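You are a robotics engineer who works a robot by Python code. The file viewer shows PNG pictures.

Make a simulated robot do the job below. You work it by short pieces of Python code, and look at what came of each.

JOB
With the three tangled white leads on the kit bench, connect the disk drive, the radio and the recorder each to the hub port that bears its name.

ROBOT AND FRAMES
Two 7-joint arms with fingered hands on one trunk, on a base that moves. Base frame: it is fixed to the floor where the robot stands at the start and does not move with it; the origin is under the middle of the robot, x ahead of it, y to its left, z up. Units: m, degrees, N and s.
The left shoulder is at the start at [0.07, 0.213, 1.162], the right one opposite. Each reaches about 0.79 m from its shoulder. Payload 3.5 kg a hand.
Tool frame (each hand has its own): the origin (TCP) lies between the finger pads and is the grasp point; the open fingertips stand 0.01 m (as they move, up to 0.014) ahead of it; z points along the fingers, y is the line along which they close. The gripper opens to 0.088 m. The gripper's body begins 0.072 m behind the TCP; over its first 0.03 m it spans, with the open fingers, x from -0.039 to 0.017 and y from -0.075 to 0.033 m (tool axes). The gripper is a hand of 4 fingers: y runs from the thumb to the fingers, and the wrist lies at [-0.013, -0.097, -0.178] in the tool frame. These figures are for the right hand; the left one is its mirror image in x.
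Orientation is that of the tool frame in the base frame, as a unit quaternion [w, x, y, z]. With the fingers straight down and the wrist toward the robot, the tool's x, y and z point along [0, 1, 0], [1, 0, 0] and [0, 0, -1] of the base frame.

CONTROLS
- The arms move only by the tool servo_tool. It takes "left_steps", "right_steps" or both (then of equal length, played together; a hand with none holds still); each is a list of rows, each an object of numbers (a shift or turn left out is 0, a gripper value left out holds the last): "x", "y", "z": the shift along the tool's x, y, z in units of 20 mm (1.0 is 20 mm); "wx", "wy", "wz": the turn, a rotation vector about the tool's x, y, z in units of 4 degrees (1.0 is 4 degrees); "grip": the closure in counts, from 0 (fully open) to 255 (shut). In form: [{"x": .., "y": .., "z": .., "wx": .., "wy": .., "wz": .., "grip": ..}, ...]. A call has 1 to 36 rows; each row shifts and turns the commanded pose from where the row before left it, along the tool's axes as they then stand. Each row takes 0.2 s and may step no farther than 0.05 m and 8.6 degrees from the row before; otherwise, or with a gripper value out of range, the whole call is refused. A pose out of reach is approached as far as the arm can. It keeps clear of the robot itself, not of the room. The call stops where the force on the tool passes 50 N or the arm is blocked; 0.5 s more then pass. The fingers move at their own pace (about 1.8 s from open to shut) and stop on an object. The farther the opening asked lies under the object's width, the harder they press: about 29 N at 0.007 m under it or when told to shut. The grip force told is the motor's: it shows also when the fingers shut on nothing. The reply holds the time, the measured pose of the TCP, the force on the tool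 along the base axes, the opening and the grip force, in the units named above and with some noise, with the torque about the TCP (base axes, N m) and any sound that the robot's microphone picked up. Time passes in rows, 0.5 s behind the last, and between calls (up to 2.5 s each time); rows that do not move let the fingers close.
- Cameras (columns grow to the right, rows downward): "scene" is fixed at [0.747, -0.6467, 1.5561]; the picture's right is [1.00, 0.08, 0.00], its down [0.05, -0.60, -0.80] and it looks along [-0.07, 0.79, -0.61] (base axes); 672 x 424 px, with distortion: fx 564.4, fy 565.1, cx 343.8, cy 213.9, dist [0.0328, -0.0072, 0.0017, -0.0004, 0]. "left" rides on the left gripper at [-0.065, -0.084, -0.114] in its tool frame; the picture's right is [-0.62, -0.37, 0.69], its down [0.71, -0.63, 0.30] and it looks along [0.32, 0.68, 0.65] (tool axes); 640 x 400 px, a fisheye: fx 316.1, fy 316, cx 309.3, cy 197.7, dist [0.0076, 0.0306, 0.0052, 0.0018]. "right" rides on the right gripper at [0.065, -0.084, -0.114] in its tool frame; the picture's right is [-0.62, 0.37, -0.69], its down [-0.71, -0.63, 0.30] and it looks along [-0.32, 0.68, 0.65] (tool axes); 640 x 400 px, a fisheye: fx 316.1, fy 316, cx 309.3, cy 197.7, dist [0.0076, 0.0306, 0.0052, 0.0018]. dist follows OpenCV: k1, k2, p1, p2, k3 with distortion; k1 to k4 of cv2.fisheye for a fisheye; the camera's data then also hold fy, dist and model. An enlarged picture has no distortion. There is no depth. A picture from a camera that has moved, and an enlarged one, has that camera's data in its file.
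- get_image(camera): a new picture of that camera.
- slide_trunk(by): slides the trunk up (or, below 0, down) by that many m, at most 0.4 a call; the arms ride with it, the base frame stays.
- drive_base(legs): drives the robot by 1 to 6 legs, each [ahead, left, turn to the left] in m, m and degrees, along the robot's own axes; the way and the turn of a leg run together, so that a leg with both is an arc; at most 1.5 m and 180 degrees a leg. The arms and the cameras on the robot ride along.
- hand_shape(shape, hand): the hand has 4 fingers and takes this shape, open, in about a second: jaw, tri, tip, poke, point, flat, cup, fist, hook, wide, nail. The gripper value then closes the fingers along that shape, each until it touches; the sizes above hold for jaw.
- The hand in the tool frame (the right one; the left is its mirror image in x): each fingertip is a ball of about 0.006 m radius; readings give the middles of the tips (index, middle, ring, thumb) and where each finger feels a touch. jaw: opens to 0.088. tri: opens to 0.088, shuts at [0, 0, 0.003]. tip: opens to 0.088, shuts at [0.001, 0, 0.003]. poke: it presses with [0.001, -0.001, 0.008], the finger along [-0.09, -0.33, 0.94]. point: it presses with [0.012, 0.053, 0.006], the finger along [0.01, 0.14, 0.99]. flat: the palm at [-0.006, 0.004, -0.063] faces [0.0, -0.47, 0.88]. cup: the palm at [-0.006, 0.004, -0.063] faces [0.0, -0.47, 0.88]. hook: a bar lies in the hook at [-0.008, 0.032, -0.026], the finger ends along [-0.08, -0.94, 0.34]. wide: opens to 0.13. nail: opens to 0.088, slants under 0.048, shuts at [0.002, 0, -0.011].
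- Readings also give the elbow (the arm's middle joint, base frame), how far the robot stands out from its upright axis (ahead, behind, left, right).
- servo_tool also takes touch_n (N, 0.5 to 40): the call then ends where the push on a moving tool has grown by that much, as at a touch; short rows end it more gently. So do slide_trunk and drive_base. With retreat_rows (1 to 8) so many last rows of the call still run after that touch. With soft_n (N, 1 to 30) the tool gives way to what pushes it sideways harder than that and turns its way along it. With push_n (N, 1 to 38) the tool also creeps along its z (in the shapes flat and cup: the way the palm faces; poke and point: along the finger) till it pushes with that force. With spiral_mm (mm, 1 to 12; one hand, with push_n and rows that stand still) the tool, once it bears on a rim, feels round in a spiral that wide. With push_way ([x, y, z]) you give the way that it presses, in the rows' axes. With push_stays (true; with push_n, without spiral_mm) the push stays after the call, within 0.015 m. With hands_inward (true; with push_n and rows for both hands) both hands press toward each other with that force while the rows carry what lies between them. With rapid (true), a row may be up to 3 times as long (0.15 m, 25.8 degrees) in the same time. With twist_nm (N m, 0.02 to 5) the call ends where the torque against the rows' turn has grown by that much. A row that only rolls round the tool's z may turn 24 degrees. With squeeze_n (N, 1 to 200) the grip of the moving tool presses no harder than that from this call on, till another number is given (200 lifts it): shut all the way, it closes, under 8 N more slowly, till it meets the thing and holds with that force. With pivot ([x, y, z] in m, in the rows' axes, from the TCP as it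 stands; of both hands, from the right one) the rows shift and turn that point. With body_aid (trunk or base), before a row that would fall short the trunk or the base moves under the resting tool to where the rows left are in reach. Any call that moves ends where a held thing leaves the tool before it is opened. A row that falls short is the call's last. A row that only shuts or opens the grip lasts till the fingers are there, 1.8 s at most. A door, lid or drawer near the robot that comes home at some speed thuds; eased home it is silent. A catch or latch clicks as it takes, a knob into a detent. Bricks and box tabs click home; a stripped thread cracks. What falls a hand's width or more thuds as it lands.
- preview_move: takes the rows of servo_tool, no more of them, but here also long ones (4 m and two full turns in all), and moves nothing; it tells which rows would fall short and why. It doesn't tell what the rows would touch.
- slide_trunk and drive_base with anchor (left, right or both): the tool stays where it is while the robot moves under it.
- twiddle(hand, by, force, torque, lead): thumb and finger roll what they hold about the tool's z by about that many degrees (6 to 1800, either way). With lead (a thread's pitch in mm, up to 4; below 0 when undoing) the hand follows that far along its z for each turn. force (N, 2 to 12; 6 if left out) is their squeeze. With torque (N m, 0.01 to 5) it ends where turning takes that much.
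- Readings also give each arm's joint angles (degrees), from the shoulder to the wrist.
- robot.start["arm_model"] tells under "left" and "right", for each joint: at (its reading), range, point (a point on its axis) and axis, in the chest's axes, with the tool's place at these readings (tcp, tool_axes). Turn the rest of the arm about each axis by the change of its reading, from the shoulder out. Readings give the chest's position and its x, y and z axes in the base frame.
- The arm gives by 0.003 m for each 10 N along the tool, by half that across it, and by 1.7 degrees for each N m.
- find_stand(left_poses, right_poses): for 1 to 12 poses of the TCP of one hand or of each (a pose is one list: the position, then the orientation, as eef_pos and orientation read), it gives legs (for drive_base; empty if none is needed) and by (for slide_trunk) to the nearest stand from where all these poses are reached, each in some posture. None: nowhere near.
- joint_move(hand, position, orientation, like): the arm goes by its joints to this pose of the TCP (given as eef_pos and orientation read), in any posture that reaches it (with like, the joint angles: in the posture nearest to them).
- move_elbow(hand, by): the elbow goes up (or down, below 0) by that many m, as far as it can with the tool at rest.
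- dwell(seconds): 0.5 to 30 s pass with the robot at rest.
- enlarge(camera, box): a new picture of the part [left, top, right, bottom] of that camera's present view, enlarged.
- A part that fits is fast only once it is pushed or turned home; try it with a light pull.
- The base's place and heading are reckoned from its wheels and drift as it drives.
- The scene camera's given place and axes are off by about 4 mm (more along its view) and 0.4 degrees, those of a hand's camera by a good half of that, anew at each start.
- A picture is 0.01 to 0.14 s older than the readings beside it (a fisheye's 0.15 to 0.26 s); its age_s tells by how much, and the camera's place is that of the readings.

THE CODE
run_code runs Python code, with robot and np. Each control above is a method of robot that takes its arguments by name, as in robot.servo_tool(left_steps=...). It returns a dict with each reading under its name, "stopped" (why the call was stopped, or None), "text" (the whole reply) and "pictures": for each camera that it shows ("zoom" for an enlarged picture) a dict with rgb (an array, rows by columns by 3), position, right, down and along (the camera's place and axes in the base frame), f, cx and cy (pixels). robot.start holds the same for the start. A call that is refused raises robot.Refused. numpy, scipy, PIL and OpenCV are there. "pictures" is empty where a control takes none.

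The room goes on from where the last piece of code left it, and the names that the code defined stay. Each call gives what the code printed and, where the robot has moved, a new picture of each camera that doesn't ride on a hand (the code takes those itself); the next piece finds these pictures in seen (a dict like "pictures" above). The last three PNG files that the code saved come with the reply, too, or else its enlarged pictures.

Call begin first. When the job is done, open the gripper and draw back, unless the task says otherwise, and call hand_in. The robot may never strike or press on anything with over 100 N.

Request:
begin()

```text
The code runs in /workdir/runs/start0.
t: 0.0
left_eef_pos: [0.5008, 0.2176, 1.1984]
left_orientation: [0.0, 0.707, 0.707, 0.0]
left_wrist_force: [0.4, 0.3, 0.3]
left_ft_torque: [-0.02, 0.02, -0.02]
left_opening: 0.0877
left_grasp_force: 0.1
left_shape: jaw
left_fingertips: [[-0.0046, 0.0492, 0.0026], [0.0086, 0.05, 0.0026], [0.0226, 0.0502, -0.0002], [0.0004, -0.0502, 0.0012]]
left_joint angles: [156.4, 37.1, 54.2, 101.5, 68.7, -19.2, -29.2]
left_elbow: [0.1838, 0.3737, 1.3821]
right_eef_pos: [0.4922, -0.1794, 1.1015]
right_orientation: [0.0, 0.707, 0.707, -0.001]
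right_wrist_force: [0.1, -0.3, 0.3]
right_ft_torque: [0.0, 0.01, 0.02]
right_opening: 0.0875
right_grasp_force: 0.0
right_shape: jaw
right_fingertips: [[0.0059, 0.0488, 0.0026], [-0.0091, 0.0501, 0.0027], [-0.0231, 0.0502, -0.0003], [-0.0001, -0.0502, 0.0006]]
right_joint angles: [156.8, 30.2, 39.8, 118.3, 49.0, -7.9, -10.6]
right_elbow: [0.1948, -0.3444, 1.3978]
trunk travel left (down, up): [-0.725, 0.115]
robot x, y, heading: [0.0022, -0.001, -0.2]
stands out: [0.565, 0.265, 0.449, 0.419]
chest position: [0.0034, 0.0005, 1.1609]
chest axes: [[1.0, 0.0, -0.0026], [0.0, 1.0, -0.0002], [0.0026, 0.0002, 1.0]]
at 0 s; pictures: scene
```

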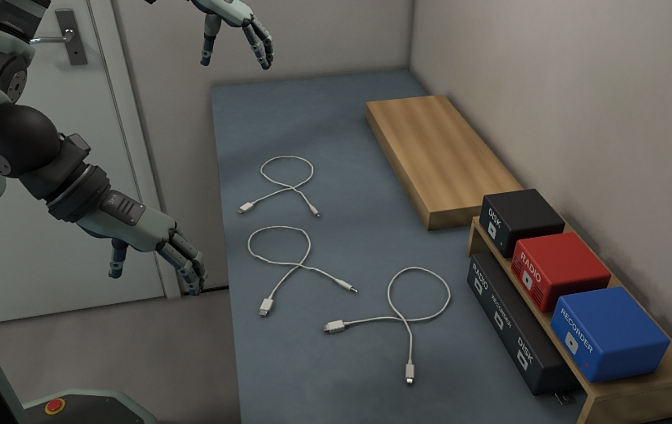

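```python
from PIL import Image
import cv2, json
def save(p,name): Image.fromarray(np.asarray(p['rgb'])).save(name)
print(robot.start.keys())
print(robot.start['arm_model'])
r=robot.enlarge(camera='scene',box=[440,170,672,424]); save(r['pictures']['zoom'],'a.png'); print({k:v for k,v in r['pictures']['zoom'].items() if k!='rgb'}, r['pictures']['zoom']['rgb'].shape)
r=robot.enlarge(camera='scene',box=[220,140,470,400]); save(r['pictures']['zoom'],'b.png')
r=robot.get_image(camera='right'); save(r['pictures']['right'],'c.png'); print(r['text']); print({k:v for k,v in r['pictures']['right'].items() if k!='rgb'})
```

```text
dict_keys(['stopped', 'text', 't', 'left_eef_pos', 'left_orientation', 'left_wrist_force', 'left_ft_torque', 'left_opening', 'left_grasp_force', 'left_shape', 'left_fingertips', 'left_joint angles', 'left_elbow', 'right_eef_pos', 'right_orientation', 'right_wrist_force', 'right_ft_torque', 'right_opening', 'right_grasp_force', 'right_shape', 'right_fingertips', 'right_joint angles', 'right_elbow', 'trunk travel left (down, up)', 'robot x, y, heading', 'stands out', 'chest position', 'chest axes', 'pictures', 'arm_model'])
{'left': {'at': [156.4, 37.07, 54.25, 101.53, 68.73, -19.18, -29.22], 'range': [[-66.0, 170.0], [-23.0, 147.0], [-147.0, 147.0], [2.0, 144.0], [-84.0, 84.0], [-115.0, 115.0], [-172.0, 172.0]], 'point': [[0.0669, 0.1452, 0.0004], [0.0669, 0.2127, 0.0004], [0.095, 0.266, 0.0652], [0.1818, 0.3718, 0.2227], [0.3396, 0.2178, 0.2592], [0.3974, 0.2294, 0.2173], [0.4307, 0.2294, 0.1736]], 'axis': [[0.0, -1.0, -0.0002], [-0.9174, -0.0001, 0.398], [-0.3175, -0.6026, -0.7321], [0.6044, 0.4663, -0.646], [0.4572, 0.461, 0.7606], [0.3887, -0.8728, 0.2953], [-0.6052, -0.0002, 0.796]], 'slides': [False, False, False, False, False, False, False], 'tcp':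 [0.495, 0.2169, 0.0399], 'tool_axes': [[-0.0001, 1.0, 0.0002], [1.0, 0.0001, 0.0043], [0.0043, 0.0002, -1.0]]}, 'right': {'at': [156.8, 30.24, 39.79, 118.27, 48.99, -7.86, -10.57], 'range': [[-66.0, 170.0], [-23.0, 147.0], [-147.0, 147.0], [2.0, 144.0], [-84.0, 84.0], [-115.0, 115.0], [-172.0, 172.0]], 'point': [[0.0669, -0.1456, 0.0003], [0.0669, -0.2131, 0.0003], [0.0969, -0.2577, 0.0707], [0.1908, -0.3458, 0.2347], [0.338, -0.1903, 0.1707], [0.3891, -0.192, 0.1196], [0.4224, -0.192, 0.0758]], 'axis': [[0.0, -1.0, -0.0002], [0.9202, 0.0001, -0.3915], [0.3382, -0.5038, 0.7949], [-0.4373, 0.6638, 0.6068], [-0.6925, 0.1819, -0.6981], [-0.146, -0.983, -0.1113], [0.6052, 0.0002, -0.7961]], 'slides': [False, False, False, False, False, False, False], 'tcp': [0.4867, -0.1794, -0.0579], 'tool_axes': [[0.0, 1.0, 0.0003], [1.0, 0.0, 0.0043], [0.0043, 0.0003, -1.0]]}}
{'position': array([ 0.747 , -0.6467,  1.5561]), 'right': array([0.9966, 0.082 , 0.    ]), 'down': array([ 0.0498, -0.6046, -0.795 ]), 'along': array([-0.0652,  0.7923, -0.6067]), 'f': 945.1, 'cx': 102.7, 'cy': 73.3, 'age_s': 0.104} (422, 672, 3)
taken
{'position': array([ 0.4099, -0.1142,  1.2154]), 'right': array([ 0.3682, -0.62  ,  0.6928]), 'down': array([-0.631 , -0.714 , -0.3037]), 'along': array([ 0.6829, -0.3254, -0.6541]), 'f': 316.1, 'cx': 309.3, 'cy': 197.7, 'fy': 316.0, 'dist': array([0.0076, 0.0306, 0.0052, 0.0018]), 'model': 'fisheye', 'age_s': 0.199}
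at 0 s; pictures: a.png, b.png, c.png
```

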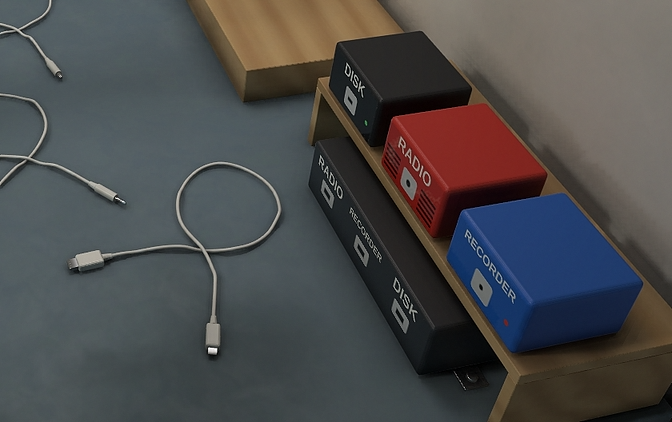

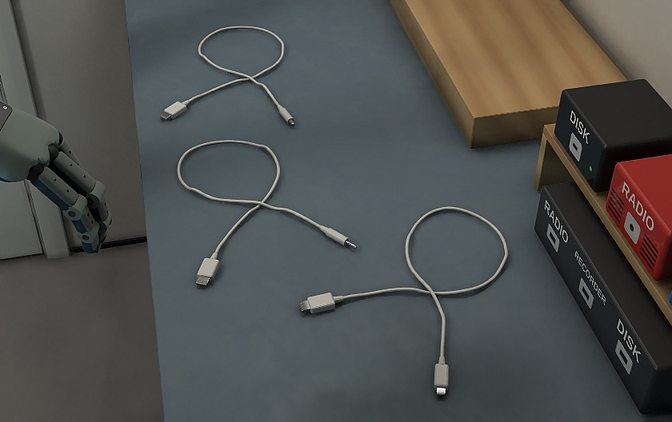

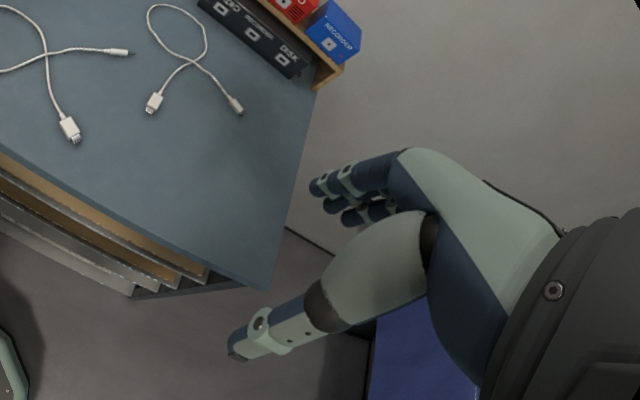

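```python
def zoom(cam,box,name=None):
    r=robot.enlarge(camera=cam,box=[int(b) for b in box]); p=r['pictures']['zoom']
    if name: save(p,name)
    return p
def tile(ims,name,cols=2):
    h=max(i.shape[0] for i in ims); w=max(i.shape[1] for i in ims)
    rows=(len(ims)+cols-1)//cols
    out=np.zeros((h*rows,w*cols,3),np.uint8)
    for k,i in enumerate(ims):
        out[(k//cols)*h:(k//cols)*h+i.shape[0],(k%cols)*w:(k%cols)*w+i.shape[1]]=i
    Image.fromarray(out).save(name)
zs=[zoom('scene',b) for b in ([230,180,330,243],[245,270,365,330],[315,310,430,395],[290,190,340,225])]
tile([z['rgb'] for z in zs],'a.png')
zs=[zoom('scene',b) for b in ([470,200,550,250],[490,255,570,305],[535,305,615,360],[460,260,560,380])]
tile([z['rgb'] for z in zs],'b.png')
r=robot.get_image(camera='left'); save(r['pictures']['left'],'c.png')
```

```text
at 0 s; pictures: a.png, b.png, c.png
```

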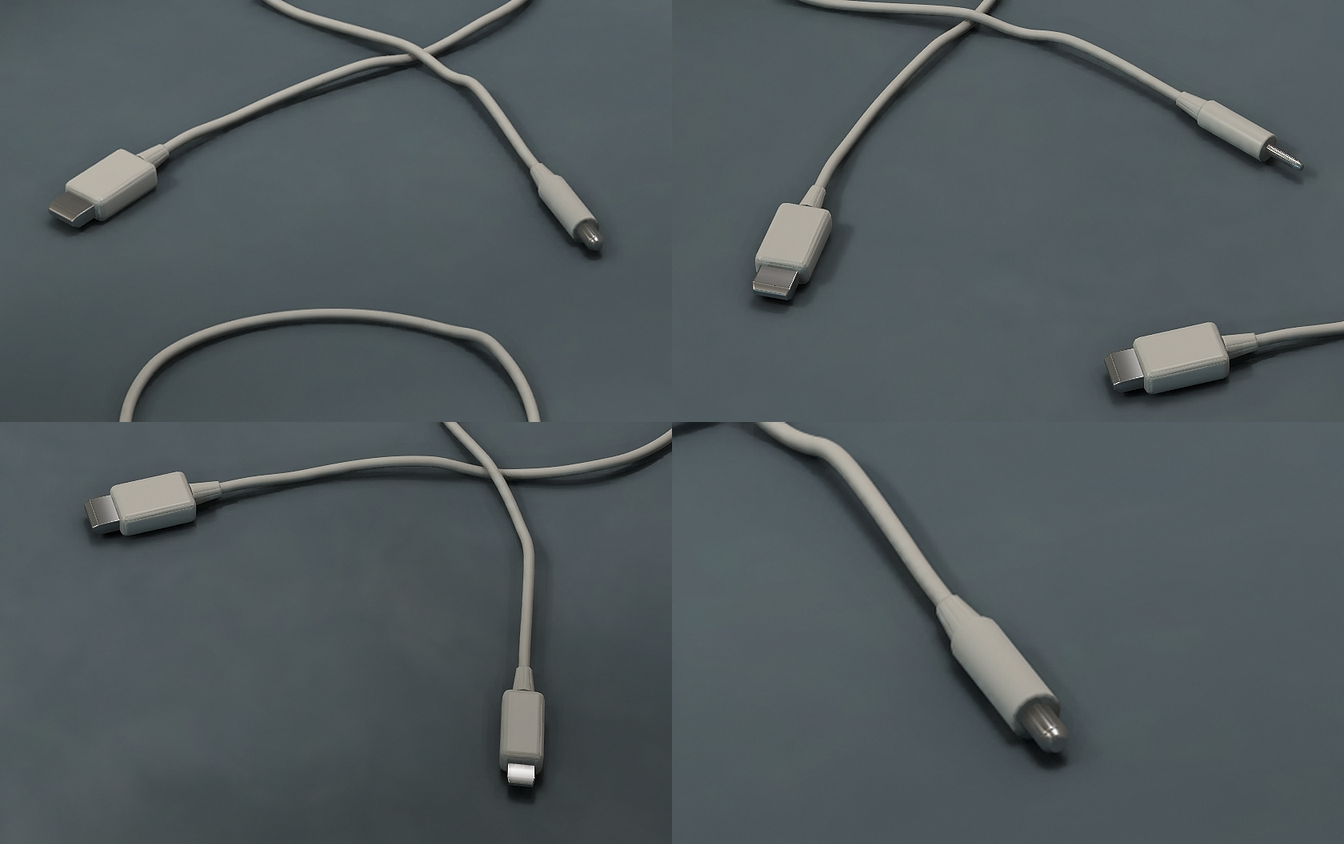

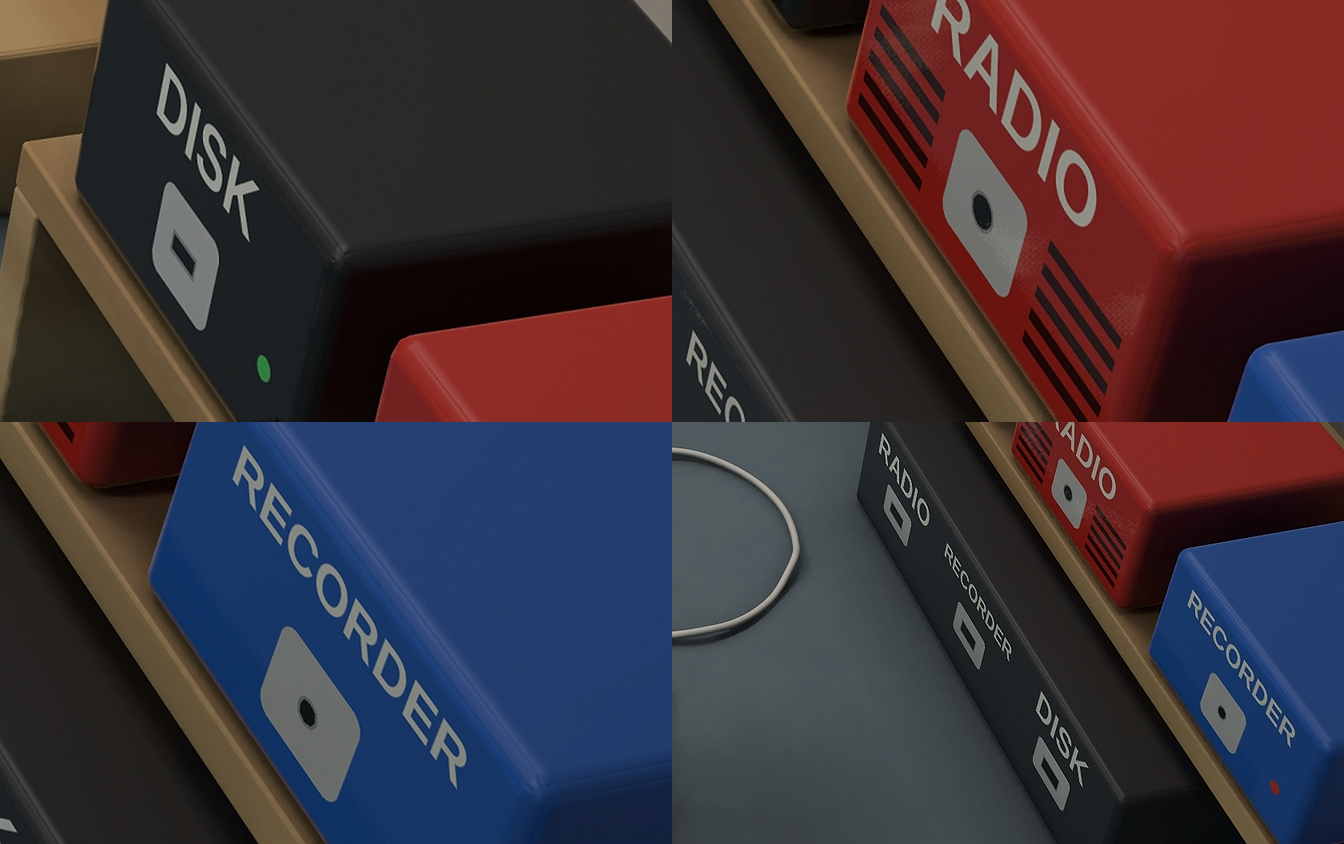

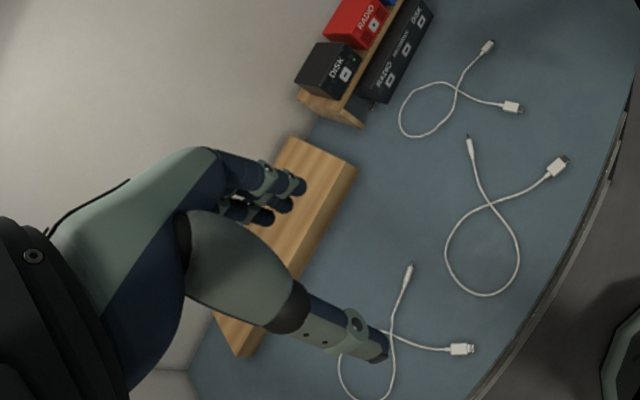

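```python
from scipy.spatial.transform import Rotation as Rot
def ray(p,u,v):
    f=p['f']; fy=p.get('fy',f)
    K=np.array([[f,0,p['cx']],[0,fy,p['cy']],[0,0,1.]])
    pt=np.array([[[u,v]]],float)
    if p.get('dist') is not None:
        if p.get('model')=='fisheye': x,y=cv2.fisheye.undistortPoints(pt,K,np.array(p['dist'],float))[0,0]
        else: x,y=cv2.undistortPoints(pt,K,np.array(p['dist'],float))[0,0]
    else: x,y=(u-p['cx'])/f,(v-p['cy'])/fy
    d=x*np.array(p['right'])+y*np.array(p['down'])+np.array(p['along'])
    return np.array(p['position'],float),d/np.linalg.norm(d)
def proj(p,P):
    f=p['f']; fy=p.get('fy',f)
    K=np.array([[f,0,p['cx']],[0,fy,p['cy']],[0,0,1.]])
    R=np.array([p['right'],p['down'],p['along']]); c=R@(np.array(P,float)-p['position'])
    if p.get('dist') is not None:
        if p.get('model')=='fisheye':
            r=np.hypot(c[0],c[1]); th=np.arctan2(r,c[2]); k=p['dist']
            td=th*(1+k[0]*th**2+k[1]*th**4+k[2]*th**6+k[3]*th**8)
            return np.array([f*td*c[0]/r+p['cx'],fy*td*c[1]/r+p['cy']])
        return cv2.projectPoints(c[None],np.zeros(3),np.zeros(3),K,np.array(p['dist'],float))[0][0,0]
    return np.array([f*c[0]/c[2]+p['cx'],fy*c[1]/c[2]+p['cy']])
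def tri(rays):
    A=np.zeros((3,3));b=np.zeros(3)
    for o,d in rays:
        M=np.eye(3)-np.outer(d,d);A+=M;b+=M@o
    P=np.linalg.solve(A,b)
    return P,[round(float(np.linalg.norm(np.cross(P-o,d))),4) for o,d in rays]
def onz(p,u,v,z):
    o,d=ray(p,u,v); return o+d*(z-o[2])/d[2]
np.set_printoptions(precision=4,suppress=True,linewidth=160)
S=robot.get_image(camera='scene')['pictures']['scene']; L=robot.get_image(camera='left')['pictures']['left']; R=robot.get_image(camera='right')['pictures']['right']
print({k:v for k,v in S.items() if k!='rgb'})
pts={'A_usb':[(S,246,207),(L,459,349)],'A_bar':[(S,314,209),(L,408,272)],'B_usb':[(S,266,305),(L,556,167),(R,69,127)],'B_jack':[(S,345,285),(L,470,147),(R,118,52)],
'C_usb':[(S,336,326),(L,510,106),(R,154,102)],'C_c':[(S,410,371),(L,487,47),(R,235,105)],
'disk':[(S,492,230),(L,345,74)],'radio':[(S,527,281),(L,374,26)],'rec':[(S,572,343),(R,328,44)],'hradio':[(S,478,286),(L,390,81),(R,220,9)],'hrec':[(S,499,319),(L,406,49),(R,253,34)],'hdisk':[(S,523,359),(L,421,21),(R,283,61)]}
for k,v in pts.items(): print(k,*tri([ray(*a) for a in v]))
```

```text
{'position': array([ 0.747 , -0.6467,  1.5561]), 'right': array([0.9966, 0.082 , 0.    ]), 'down': array([ 0.0498, -0.6046, -0.795 ]), 'along': array([-0.0652,  0.7923, -0.6067]), 'f': 564.4, 'cx': 343.8, 'cy': 213.9, 'fy': 565.1, 'dist': array([ 0.0328, -0.0072,  0.0017, -0.0004,  0.    ]), 'model': 'radial', 'age_s': 0.104}
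A_usb [0.4642 0.2995 0.8394] [0.0043, 0.0043]
A_bar [0.6108 0.2936 0.849 ] [0.0048, 0.0048]
B_usb [0.5619 0.0209 0.8452] [0.0056, 0.0023, 0.004]
B_jack [0.6929 0.0814 0.8452] [0.0061, 0.0035, 0.0034]
C_usb [ 0.6857 -0.0157  0.8451] [0.0056, 0.0042, 0.0038]
C_c [ 0.8058 -0.0954  0.8459] [0.0056, 0.0034, 0.0049]
disk [0.94   0.1237 0.9533] [0.0052, 0.0052]
radio [0.9782 0.0052 0.9504] [0.0047, 0.0047]
rec [ 1.0167 -0.1104  0.9493] [0.0043, 0.0043]
hradio [0.9227 0.0742 0.8697] [0.0062, 0.0037, 0.0035]
hrec [ 0.9468 -0.0036  0.8738] [0.0055, 0.0034, 0.0035]
hdisk [ 0.9716 -0.081   0.8725] [0.0045, 0.0041, 0.0022]
at 0 s; pictures: none, as the robot has not moved
```

```python
for uv in [(212,88),(229,287),(241,423),(410,69)]: print(uv,onz(S,*uv,0.84))
for uv in [(0,145),(140,225),(270,291),(316,95)]: print('R',uv,onz(R,*uv,0.84))
for sh in ['tri','tip','nail']:
    r=robot.hand_shape(shape=sh,hand='left'); print(sh,'open',r['left_fingertips'],r['left_opening'])
    r=robot.servo_tool(left_steps=[{'grip':205}]); print(sh,'205',r['left_fingertips'],r['left_opening'],r['t'])
    p=robot.get_image(camera='left')['pictures']['left']
    z=zoom('scene',[150,0,310,100])
    tile([p['rgb'],z['rgb']],sh+'.png')
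print(r['text'])
```

```text
(212, 88) [0.2334 0.8651 0.84  ]
(229, 287) [0.4835 0.0578 0.84  ]
(241, 423) [ 0.566  -0.2041  0.84  ]
(410, 69) [0.8159 1.0531 0.84  ]
R (0, 145) [0.4871 0.058  0.84  ]
R (140, 225) [ 0.549  -0.1234  0.84  ]
R (270, 291) [ 0.6088 -0.3224  0.84  ]
R (316, 95) [ 1.0418 -0.1832  0.84  ]
tri open [[-0.0067, 0.0489, 0.002], [0.0069, 0.0494, 0.0034], [0.0214, -0.0074, -0.0424], [0.0004, -0.0502, 0.0012]] 0.0864
tri 205 [[-0.0062, 0.0154, 0.0032], [0.0067, 0.0134, 0.0038], [0.0213, -0.0061, -0.0475], [-0.0002, -0.0155, 0.0017]] 0.0171 3.6
tip open [[-0.0009, 0.0477, 0.0018], [0.0075, -0.0033, -0.0375], [0.0213, -0.0061, -0.0475], [-0.0003, -0.0488, 0.002]] 0.0769
tip 205 [[-0.001, 0.0141, 0.004], [0.0067, -0.0032, -0.0393], [0.0213, -0.0061, -0.0475], [-0.0005, -0.0157, 0.0023]] 0.0168 6.9
nail open [[-0.0005, 0.0489, 0.0023], [0.0067, -0.0032, -0.0393], [0.0205, -0.0056, -0.0452], [0.0007, -0.0484, 0.0026]] 0.0779
nail 205 [[-0.0016, 0.0139, -0.0104], [0.0071, -0.0026, -0.0401], [0.0205, -0.0056, -0.0452], [-0.0016, -0.0153, -0.0115]] 0.0172 10.4
t: 10.4
left_eef_pos: [0.4993, 0.2178, 1.1988]
left_orientation: [0.0, 0.707, 0.707, 0.0]
left_wrist_force: [0.6, -0.1, 0.1]
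left_mean force: [-0.05, 0.01, 0.02]
left_ft_torque: [0.01, 0.03, -0.01]
left_opening: 0.0172
left_grasp_force: 0.1
left_shape: nail
left_fingertips: [[-0.0016, 0.0139, -0.0104], [0.0071, -0.0026, -0.0401], [0.0205, -0.0056, -0.0452], [-0.0016, -0.0153, -0.0115]]
left_joint angles: [156.6, 37.1, 54.3, 101.7, 68.9, -19.4, -29.2]
left_elbow: [0.1841, 0.37, 1.3852]
right_eef_pos: [0.4924, -0.1793, 1.1019]
right_orientation: [0.0, 0.707, 0.707, -0.001]
right_wrist_force: [0.5, -0.3, -0.2]
right_mean force: [-0.01, 0.05, 0.11]
right_ft_torque: [0.02, -0.02, -0.02]
right_opening: 0.0875
right_grasp_force: 0.2
right_shape: jaw
right_fingertips: [[0.0059, 0.0488, 0.0026], [-0.0091, 0.0501, 0.0027], [-0.0231, 0.0502, -0.0003], [-0.0001, -0.0502, 0.0006]]
right_joint angles: [156.8, 30.2, 39.8, 118.1, 49.0, -8.0, -10.6]
right_elbow: [0.1933, -0.3461, 1.398]
left joints allow a turn about the tool's z of: [140.0, -80.0]
trunk travel left (down, up): [-0.725, 0.115]
robot x, y, heading: [0.0022, -0.001, -0.2]
stands out: [0.557, 0.265, 0.449, 0.419]
chest position: [0.0034, 0.0005, 1.1609]
chest axes: [[1.0, 0.0, -0.0026], [0.0, 1.0, -0.0002], [0.0026, 0.0002, 1.0]]
at 10 s; pictures: scene, tri.png, tip.png, nail.png
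```

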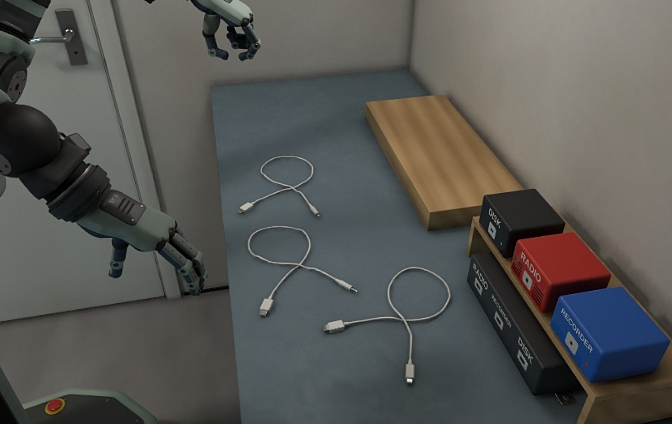

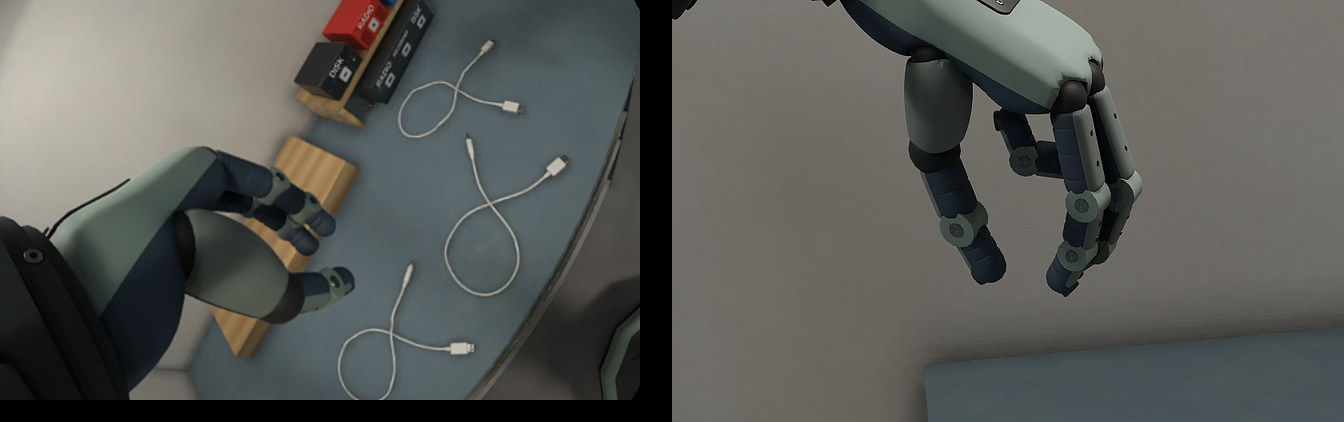

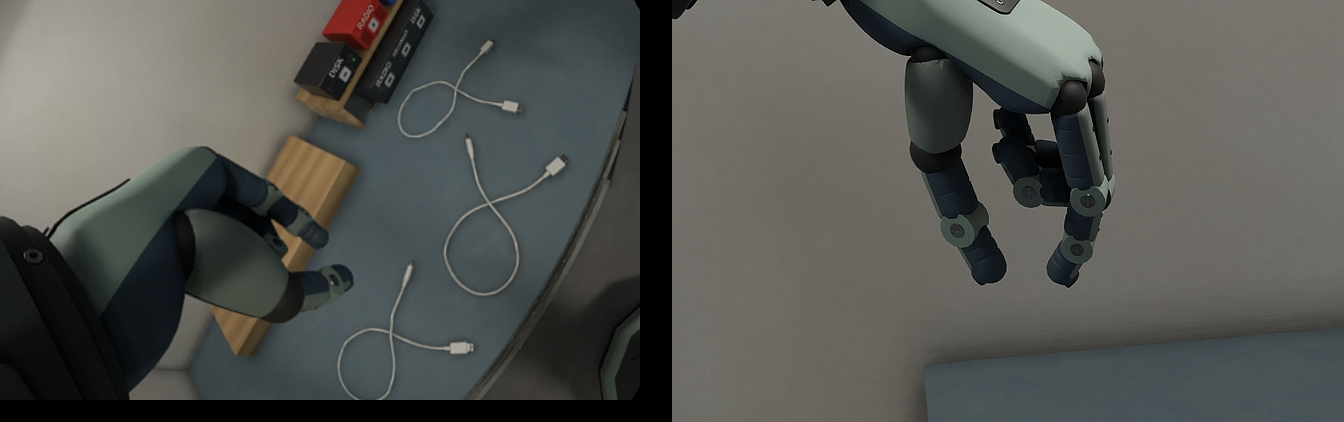

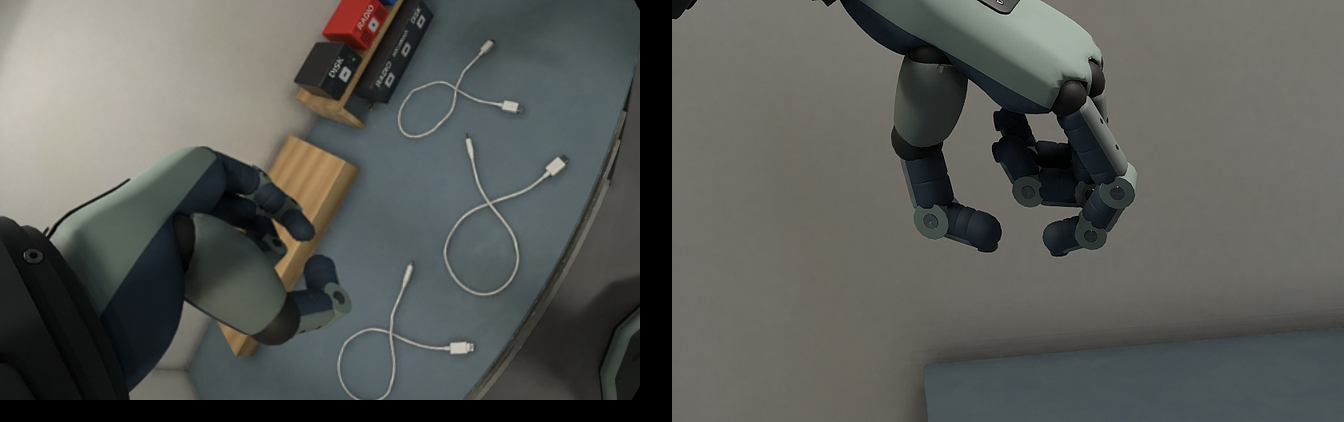

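```python
r=robot.hand_shape(shape='tri',hand='left')
from scipy.optimize import least_squares
AM=robot.start['arm_model']
def fk(h,q,allpts=False):
    m=AM[h]; T=np.eye(4); pts=[]
    for i in range(7):
        a=np.array(m['axis'][i]);a/=np.linalg.norm(a);p=np.array(m['point'][i])
        pts.append((T@np.r_[p,1])[:3])
        Rm=cv2.Rodrigues(a*np.radians(q[i]-m['at'][i]))[0]
        E=np.eye(4);E[:3,:3]=Rm;E[:3,3]=p-Rm@p;T=T@E
    P=(T@np.r_[m['tcp'],1])[:3];Rm=T[:3,:3]@np.array(m['tool_axes']).T
    return (P,Rm,pts) if allpts else (P,Rm)
def q2R(q): return Rot.from_quat([q[1],q[2],q[3],q[0]]).as_matrix()
def R2q(R): x,y,z,w=Rot.from_matrix(R).as_quat(); return [float(w),float(x),float(y),float(z)]
def Rz(d): return Rot.from_euler('z',d,degrees=True).as_matrix()
def ik(h,P,Rm,q0,margin=4,reg=0.0003):
    lo=np.array(AM[h]['range'])[:,0]+margin;hi=np.array(AM[h]['range'])[:,1]-margin
    q0=np.clip(q0,lo+.1,hi-.1)
    def f(q):
        p,r_=fk(h,q); return np.r_[(p-P)*10,Rot.from_matrix(r_@Rm.T).as_rotvec(),reg*np.radians(q-q0)]
    s=least_squares(f,q0,bounds=(lo,hi),max_nfev=60)
    return s.x,np.linalg.norm(s.fun[:6])
print(fk('left',r['left_joint angles']))
YAW=17.5; U=Rz(YAW)[:,0]; V=Rz(YAW)[:,1]; Z=np.array([0,0,1.])
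def b2w(u,v,z): return U*u+V*v+Z*z
def w2b(P): return np.array([P@U,P@V,P[2]])
for k,v in pts.items(): print(k,w2b(tri([ray(*a) for a in v])[0]))
z1=zoom('scene',[0,270,245,424]); z2=zoom('right',[0,130,330,400]); z3=zoom('left',[420,150,640,400]); z4=zoom('scene',[0,100,220,300])
tile([z1['rgb'],z2['rgb'],z3['rgb'],z4['rgb']],'a.png')
for z in (0.2,0.3,0.4): print(z,[onz(S,*uv,z) for uv in [(152,412),(112,390),(55,405)]], onz(R,28,380,z),onz(R,0,330,z),onz(L,603,345,z),onz(L,640,305,z))
print(tri([ray(S,152,412),ray(R,28,385)]))
```

```text
(array([0.4934, 0.2167, 0.0404]), array([[ 0.0008,  1.    ,  0.0022],
       [ 1.    , -0.0008,  0.0009],
       [ 0.0009,  0.0022, -1.    ]]))
A_usb [0.5328 0.146  0.8394]
A_bar [0.6708 0.0964 0.849 ]
B_usb [ 0.5421 -0.149   0.8452]
B_jack [ 0.6853 -0.1307  0.8452]
C_usb [ 0.6492 -0.2211  0.8451]
C_c [ 0.7398 -0.3333  0.8459]
disk [ 0.9336 -0.1647  0.9533]
radio [ 0.9345 -0.2892  0.9504]
rec [ 0.9364 -0.411   0.9493]
hradio [ 0.9023 -0.2067  0.8697]
hrec [ 0.9019 -0.2881  0.8738]
hdisk [ 0.9023 -0.3695  0.8725]
0.2 [array([0.1577, 0.2057, 0.2   ]), array([0.0222, 0.2649, 0.2   ]), array([-0.1118,  0.2079,  0.2   ])] [ 0.2116 -0.177   0.2   ] [ 0.2675 -0.038   0.2   ] [0.2602 0.1304 0.2   ] [ 0.2746 -0.0246  0.2   ]
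0.3 [array([0.2012, 0.1428, 0.3   ]), array([0.0757, 0.1976, 0.3   ]), array([-0.0485,  0.1449,  0.3   ])] [ 0.2311 -0.1708  0.3   ] [ 0.2815 -0.0455  0.3   ] [0.2744 0.1324 0.3   ] [ 0.2874 -0.0086  0.3   ]
0.4 [array([0.2446, 0.08  , 0.4   ]), array([0.1291, 0.1304, 0.4   ]), array([0.0148, 0.0818, 0.4   ])] [ 0.2506 -0.1646  0.4   ] [ 0.2955 -0.053   0.4   ] [0.2885 0.1344 0.4   ] [0.3003 0.0073 0.4   ]
(array([ 0.3486, -0.1353,  0.7318]), [0.0394, 0.0394])
at 11 s; pictures: scene, a.png
```

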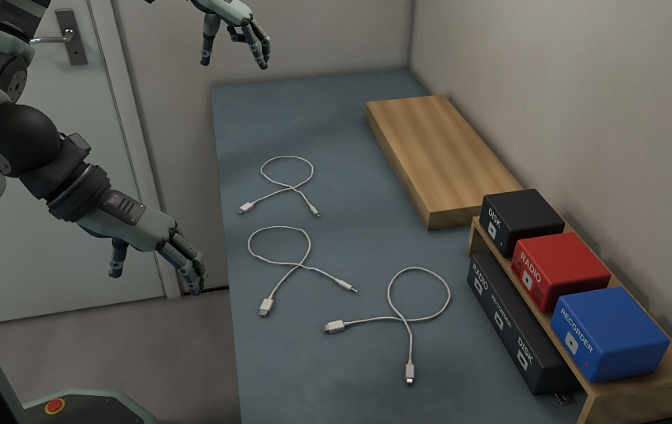

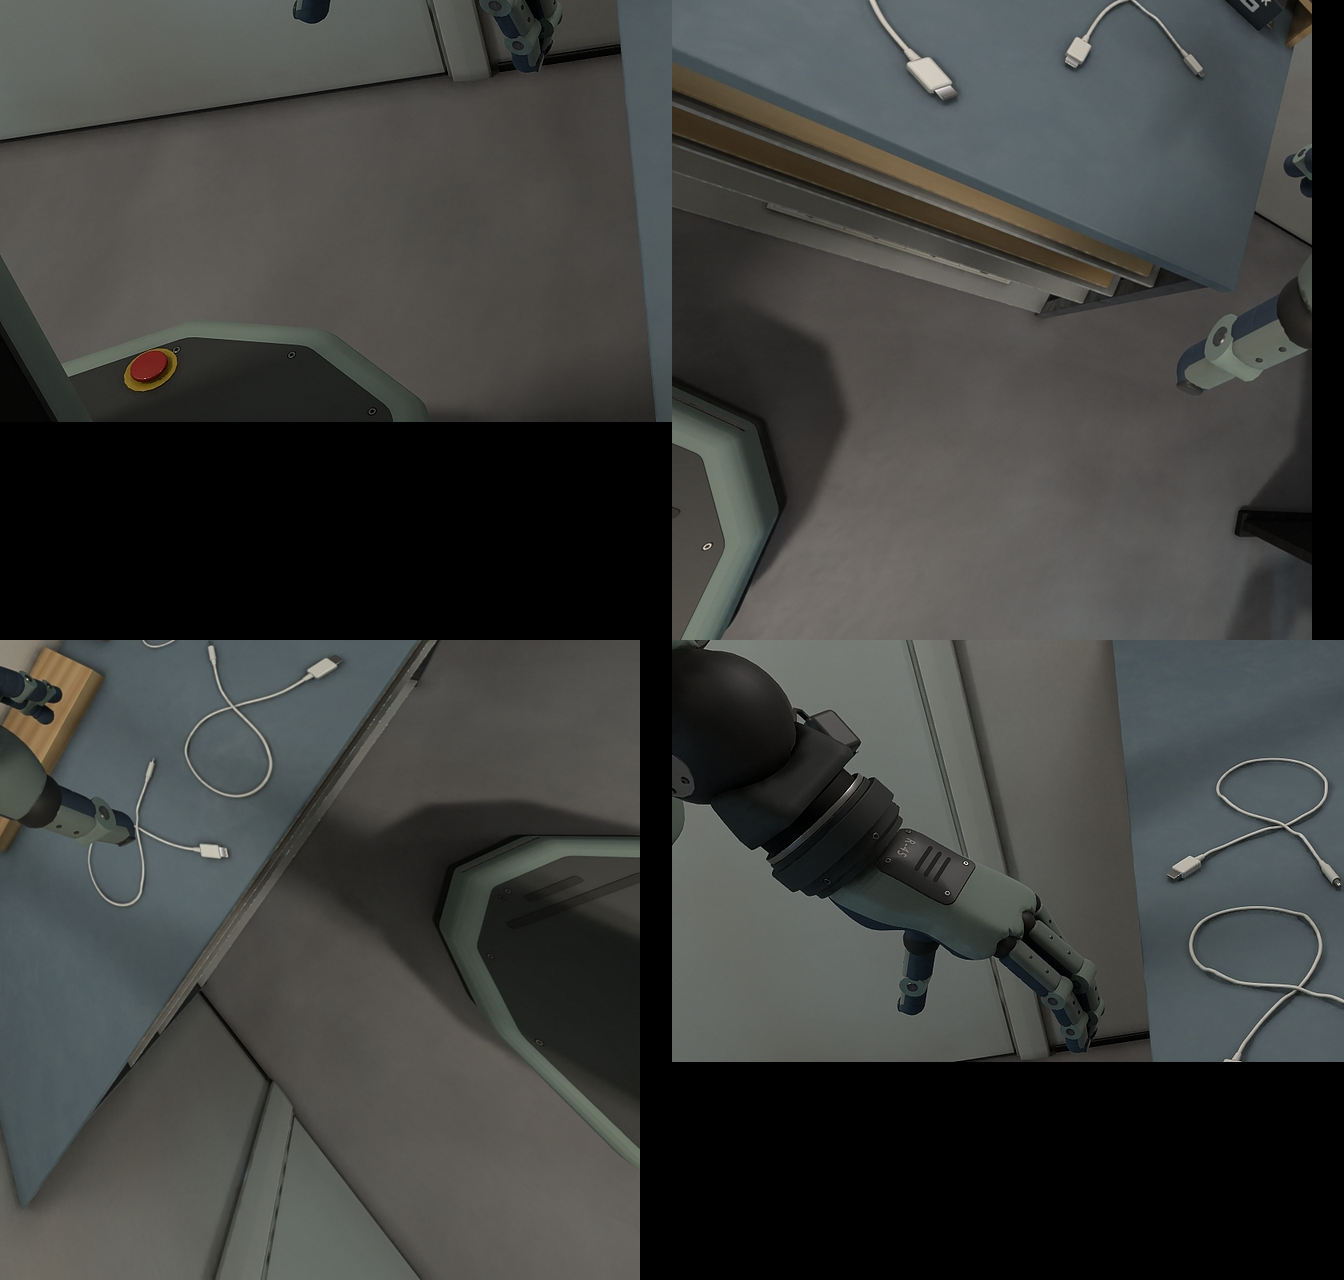

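```python
def gR(head,tilt=0,sgn=1):
    # head: plug heading in the bench frame; sgn: +1 plug tip along tool +x, -1 along tool -x; tilt: fingers lean toward the tip
    d=Rz(YAW+head)[:,0]; t=np.radians(tilt)
    z=-Z*np.cos(t)+d*np.sin(t); x=sgn*(d*np.cos(t)+Z*np.sin(t))
    return np.array([x,np.cross(z,x),z]).T
rng=np.random.default_rng(0)
def stand_ik(h,stand,Pb,Rw,q0=None,n=6):
    su,sv,sh,sz=stand; C=b2w(su,sv,sz); Rc=Rz(YAW+sh)
    P=Rc.T@(b2w(*Pb)-C); Rm=Rc.T@Rw
    best=None
    rg=np.array(AM[h]['range'])
    for i in range(n):
        s=np.array(q0 if q0 is not None else AM[h]['at'],float) if i==0 else rg[:,0]+(rg[:,1]-rg[:,0])*rng.uniform(.2,.9,7)
        q,e=ik(h,P,Rm,s)
        if best is None or e<best[1]-1e-3: best=(q,e)
        if e<2e-3: break
    return best
import time
t0=time.time()
for stand in [(0.14,0.05,-60,1.12),(0.14,0.1,-80,1.12),(0.14,-0.1,-45,1.12)]:
    print(stand)
    for nm,Pb,Rw in [('hdisk',(0.888,-0.37,0.875),gR(0,5)),('hradio',(0.888,-0.207,0.875),gR(0,5)),('rec',(0.92,-0.411,0.953),gR(0,0)),('disk',(0.92,-0.165,0.953),gR(0,0)),
      ('Cusb',(0.65,-0.22,0.847),gR(168,5)),('Busb',(0.54,-0.15,0.847),gR(-128,5)),('Ausb',(0.53,0.146,0.847),gR(-168,5)),('Cusb-',(0.65,-0.22,0.847),gR(168,0,-1)),('Busb-',(0.54,-0.15,0.847),gR(-128,0,-1))]:
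        q,e=stand_ik('left',stand,Pb,Rw,n=3); print('  ',nm,np.round(q),round(e,3))
print(time.time()-t0)
```

```text
(0.14, 0.05, -60, 1.12)
   hdisk [ 86.  27.  34.  11.   0. -40. -69.] 0.281
   hradio [105.  50.  29.  41.   8. -47. -86.] 0.0
   rec [ 92.  26.  33.  11.   0. -34. -64.] 0.57
   disk [ 98.  47.  30.  11.   0. -74. -77.] 0.03
   Cusb [103.  -1.   8.  53.  80. -64.  71.] 0.0
   Busb [ 129.   16.   -1.  103.   -4.  -61. -167.] 0.0
   Ausb [157.  65. -10. 140.  80. -22. 118.] 0.134
   Cusb- [114.  69.  49. 103.  33. -10. -96.] 0.0
   Busb- [114.  44.  53. 140.  80.  32.  27.] 0.117
(0.14, 0.1, -80, 1.12)
   hdisk [ 86.  49.  36.  11.   0. -46. -70.] 0.187
   hradio [129.  74.  14.  48.  21. -43. -99.] 0.0
   rec [ 94.  48.  31.  11.   0. -40. -65.] 0.467
   disk [123.  70.   7.  23.   5. -71. -83.] 0.0
   Cusb [111.  26.  12.  66.  80. -52.  78.] 0.0
   Busb [ 137.   29.  -22.  109.   -9.  -57. -168.] 0.0
   Ausb [ 30. 118. 110. 140.  80. -20. 112.] 0.167
   Cusb- [ 152.  106.   35.  104.   64.    1. -109.] 0.0
   Busb- [132.  66.  34. 140.  80.  25.  21.] 0.242
(0.14, -0.1, -45, 1.12)
   hdisk [ 87.  21.  35.  11.   0. -53. -75.] 0.117
   hradio [106.  47.  33.  46.  12. -50. -98.] 0.0
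   rec [ 94.  19.  34.  11.   0. -48. -69.] 0.383
   disk [ 97.  41.  32.  11.   0. -79. -84.] 0.032
   Cusb [114.   7.  28.  83.  77. -40.  83.] 0.0
   Busb [ 126.  -11.  -27.  114.  -41.  -51. -168.] 0.0
   Ausb [  64.   -6. -101.  140.  -80.   -6.  103.] 0.055
   Cusb- [ 122.   69.   40.  110.   32.  -15. -104.] 0.0
   Busb- [ 83.  72.  95. 140.  80.  19. -19.] 0.381
16.706223487854004
at 11 s; pictures: none, as the robot has not moved
```

```python
ST={'r':r}
def upd(r):
    if 'left_eef_pos' in r: ST['r']=r
    return r
def pose(h):
    r=ST['r']; return np.array(r[h+'_eef_pos']),q2R(r[h+'_orientation'])
def mkrows(P0,R0,P1,R1,step=0.03,rstep=6,grip=None,nmin=1):
    rv=Rot.from_matrix(R0.T@R1).as_rotvec()
    n=int(max(nmin,np.ceil(np.linalg.norm(P1-P0)/step),np.ceil(np.degrees(np.linalg.norm(rv))/rstep)))
    rows=[]
    for k in range(n):
        Rk=R0@Rot.from_rotvec(rv*k/n).as_matrix()
        d=Rk.T@(P1-P0)/n/0.02; w=np.degrees(rv)/n/4
        row=dict(x=float(d[0]),y=float(d[1]),z=float(d[2]),wx=float(w[0]),wy=float(w[1]),wz=float(w[2]))
        if grip is not None: row['grip']=int(grip)
        rows.append(row)
    return rows
def pathrows(h,wps,**kw):
    P,Rm=pose(h); rows=[]
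    for P1,R1 in wps:
        P1=P if P1 is None else np.array(P1,float); R1=Rm if R1 is None else R1
        rows+=mkrows(P,Rm,P1,R1,**kw); P,Rm=P1,R1
    return rows,P,Rm
def rep(h,r=None):
    r=r or ST['r']; P,Rm=pose(h)
    print(f"t={r['t']} {h} b={w2b(P)} F={r[h+'_wrist_force']} mean={r.get(h+'_mean force')} open={r[h+'_opening']} gf={r[h+'_grasp_force']} q={np.round(r[h+'_joint angles'])} stop={r['stopped']}")
def go(h,wps,step=0.03,rstep=6,grip=None,quiet=False,**kw):
    rows,P1,R1=pathrows(h,wps,step=step,rstep=rstep,grip=grip)
    for i in range(0,len(rows),36):
        r=upd(robot.servo_tool(**{h+'_steps':rows[i:i+36]},**kw))
        if r['stopped']: break
    P,Rm=pose(h)
    if not quiet:
        rep(h); print('   err mm',np.round(w2b(P-P1)*1000,1),'deg',round(np.degrees(Rot.from_matrix(Rm.T@R1).magnitude()),2))
    return r
def prev(h,wps,**kw):
    rows,_,_=pathrows(h,wps,step=0.3,rstep=30)
    r=robot.preview_move(**{h+'_steps':rows}); print(r['text']); return r
def pic(c,name=None):
    p=robot.get_image(camera=c)['pictures'][c]
    if name: save(p,name)
    return p
CAMP={'left':np.array([-0.065,-0.084,-0.114]),'right':np.array([0.065,-0.084,-0.114])}
# right camera behind lead B's flat plug
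tgt=b2w(0.535,-0.16,0.845)
Rw=gR(-100,0,-1)
cam=tgt+b2w(-0.10,-0.12,0.145)
P1=cam-Rw@CAMP['right']; print(w2b(P1))
prev('right',[(P1,Rw)])
```

```text
[ 0.5064 -0.3586  0.876 ]
every row is in reach
right fingertips at the last pose, as now bent (base frame): [[0.638, -0.178, 0.874], [0.641, -0.192, 0.873], [0.643, -0.206, 0.876], [0.54, -0.196, 0.875]]
at 11 s; pictures: scene
```

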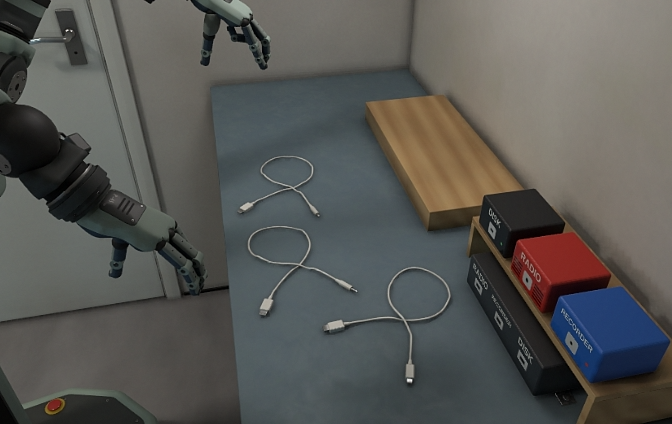

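```python
upd(robot.hand_shape(shape='tri',hand='right'))
P1=b2w(0.5064,-0.3586,0.895)
go('right',[(P1,Rw)])
R1=pic('right','a.png')
def zat(cam,p,P,hw=30,name=None,asp=1.6):
    u,v=proj(p,P); return zoom(cam,[u-hw*asp,v-hw,u+hw*asp,v+hw],name)
for k in ['B_usb','C_usb','hrec','hdisk']: print(k,proj(R1,tri([ray(*a) for a in pts[k]])[0]))
P0={k:tri([ray(*a) for a in v])[0] for k,v in pts.items()}
zs=[]
for k in ['B_usb','C_usb','hrec','hdisk']:
    try: zs.append(zat('right',R1,P0[k],34)['rgb'])
    except Exception as e: print(k,e)
tile(zs,'b.png')
```

```text
t=14.4 right b=[ 0.5053 -0.3611  0.8943] F=[0.5, 0.1, -1.2] mean=None open=0.0865 gf=0.2 q=[120.  26.  31.  96.  24.  10. -30.] stop=None
   err mm [-1.1 -2.5 -0.7] deg 0.26
B_usb [ 4.7055 10.9085]
C_usb [183.7282  15.2209]
hrec [331.164  -17.1541]
hdisk [367.2893  25.1313]
B_usb -49 is not a number from 0 to 640
C_usb -18 is not a number from 0 to 400
hrec -51 is not a number from 0 to 400
hdisk -8 is not a number from 0 to 400
Traceback (most recent call last):
  File "code8", line 13, in <module>
    tile(zs,'b.png')
    ~~~~^^^^^^^^^^^^
  File "code2", line 6, in tile
    h=max(i.shape[0] for i in ims); w=max(i.shape[1] for i in ims)
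ValueError: max() iterable argument is empty
at 14 s; pictures: scene, a.png
```

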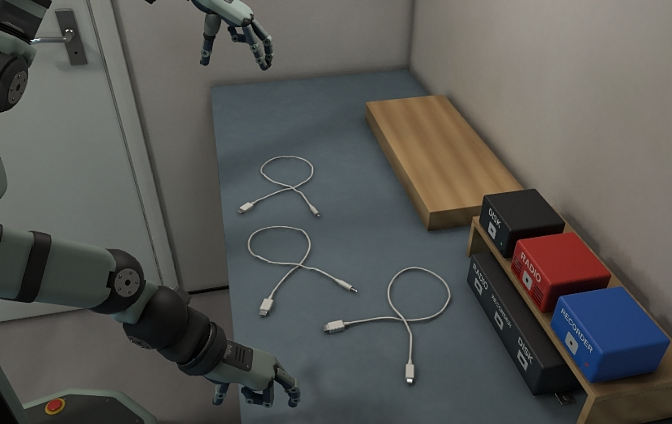

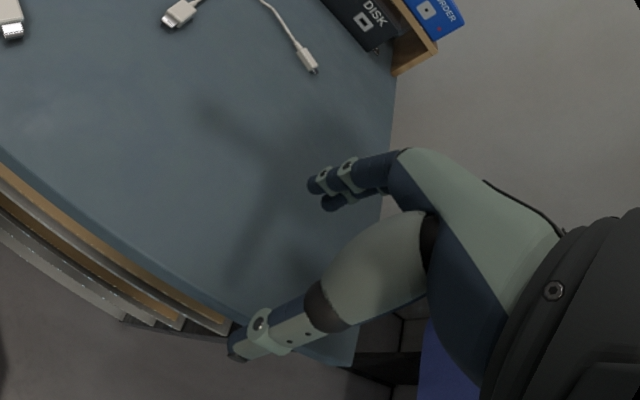

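```python
def zat(cam,p,P,hw=30,name=None,asp=1.6):
    u,v=proj(p,P); H,W=p['rgb'].shape[:2]
    u=np.clip(u,hw*asp,W-hw*asp); v=np.clip(v,hw,H-hw)
    return zoom(cam,[u-hw*asp,v-hw,u+hw*asp,v+hw],name)
Rw=gR(-95,0,-1)@Rot.from_euler('x',-40,degrees=True).as_matrix(); print(Rw)
cam=b2w(0.42,-0.215,0.94)
P1=cam-Rw@CAMP['right']; print(w2b(P1))
prev('right',[(P1,Rw)])
go('right',[(b2w(0.52,-0.33,0.93),None),(P1,Rw)],grip=200)
R1=pic('right','a.png')
zs=[]
for k in ['B_usb','C_usb','hrec','hdisk']:
    print(k,proj(R1,P0[k])); zs.append(zat('right',R1,P0[k],30)['rgb'])
tile(zs,'b.png')
```

```text
[[-0.2164  0.7479  0.6276]
 [ 0.9763  0.1658  0.1391]
 [ 0.      0.6428 -0.766 ]]
[ 0.5514 -0.2917  0.9067]
every row is in reach
right fingertips at the last pose, as now bent (base frame): [[0.649, -0.094, 0.938], [0.654, -0.108, 0.937], [0.584, -0.137, 0.939], [0.577, -0.118, 0.874]]
t=17.4 right b=[ 0.551  -0.2878  0.9073] F=[-0.4, -0.5, -0.2] mean=None open=0.0187 gf=0.0 q=[108.  16.  17. 104. -32.  60. -55.] stop=None
   err mm [-0.5  4.   0.6] deg 0.35
B_usb [-15.6518 140.815 ]
C_usb [151.7771 181.6818]
hrec [237.002 150.318]
hdisk [270.4186 187.5243]
at 17 s; pictures: scene, a.png, b.png
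```

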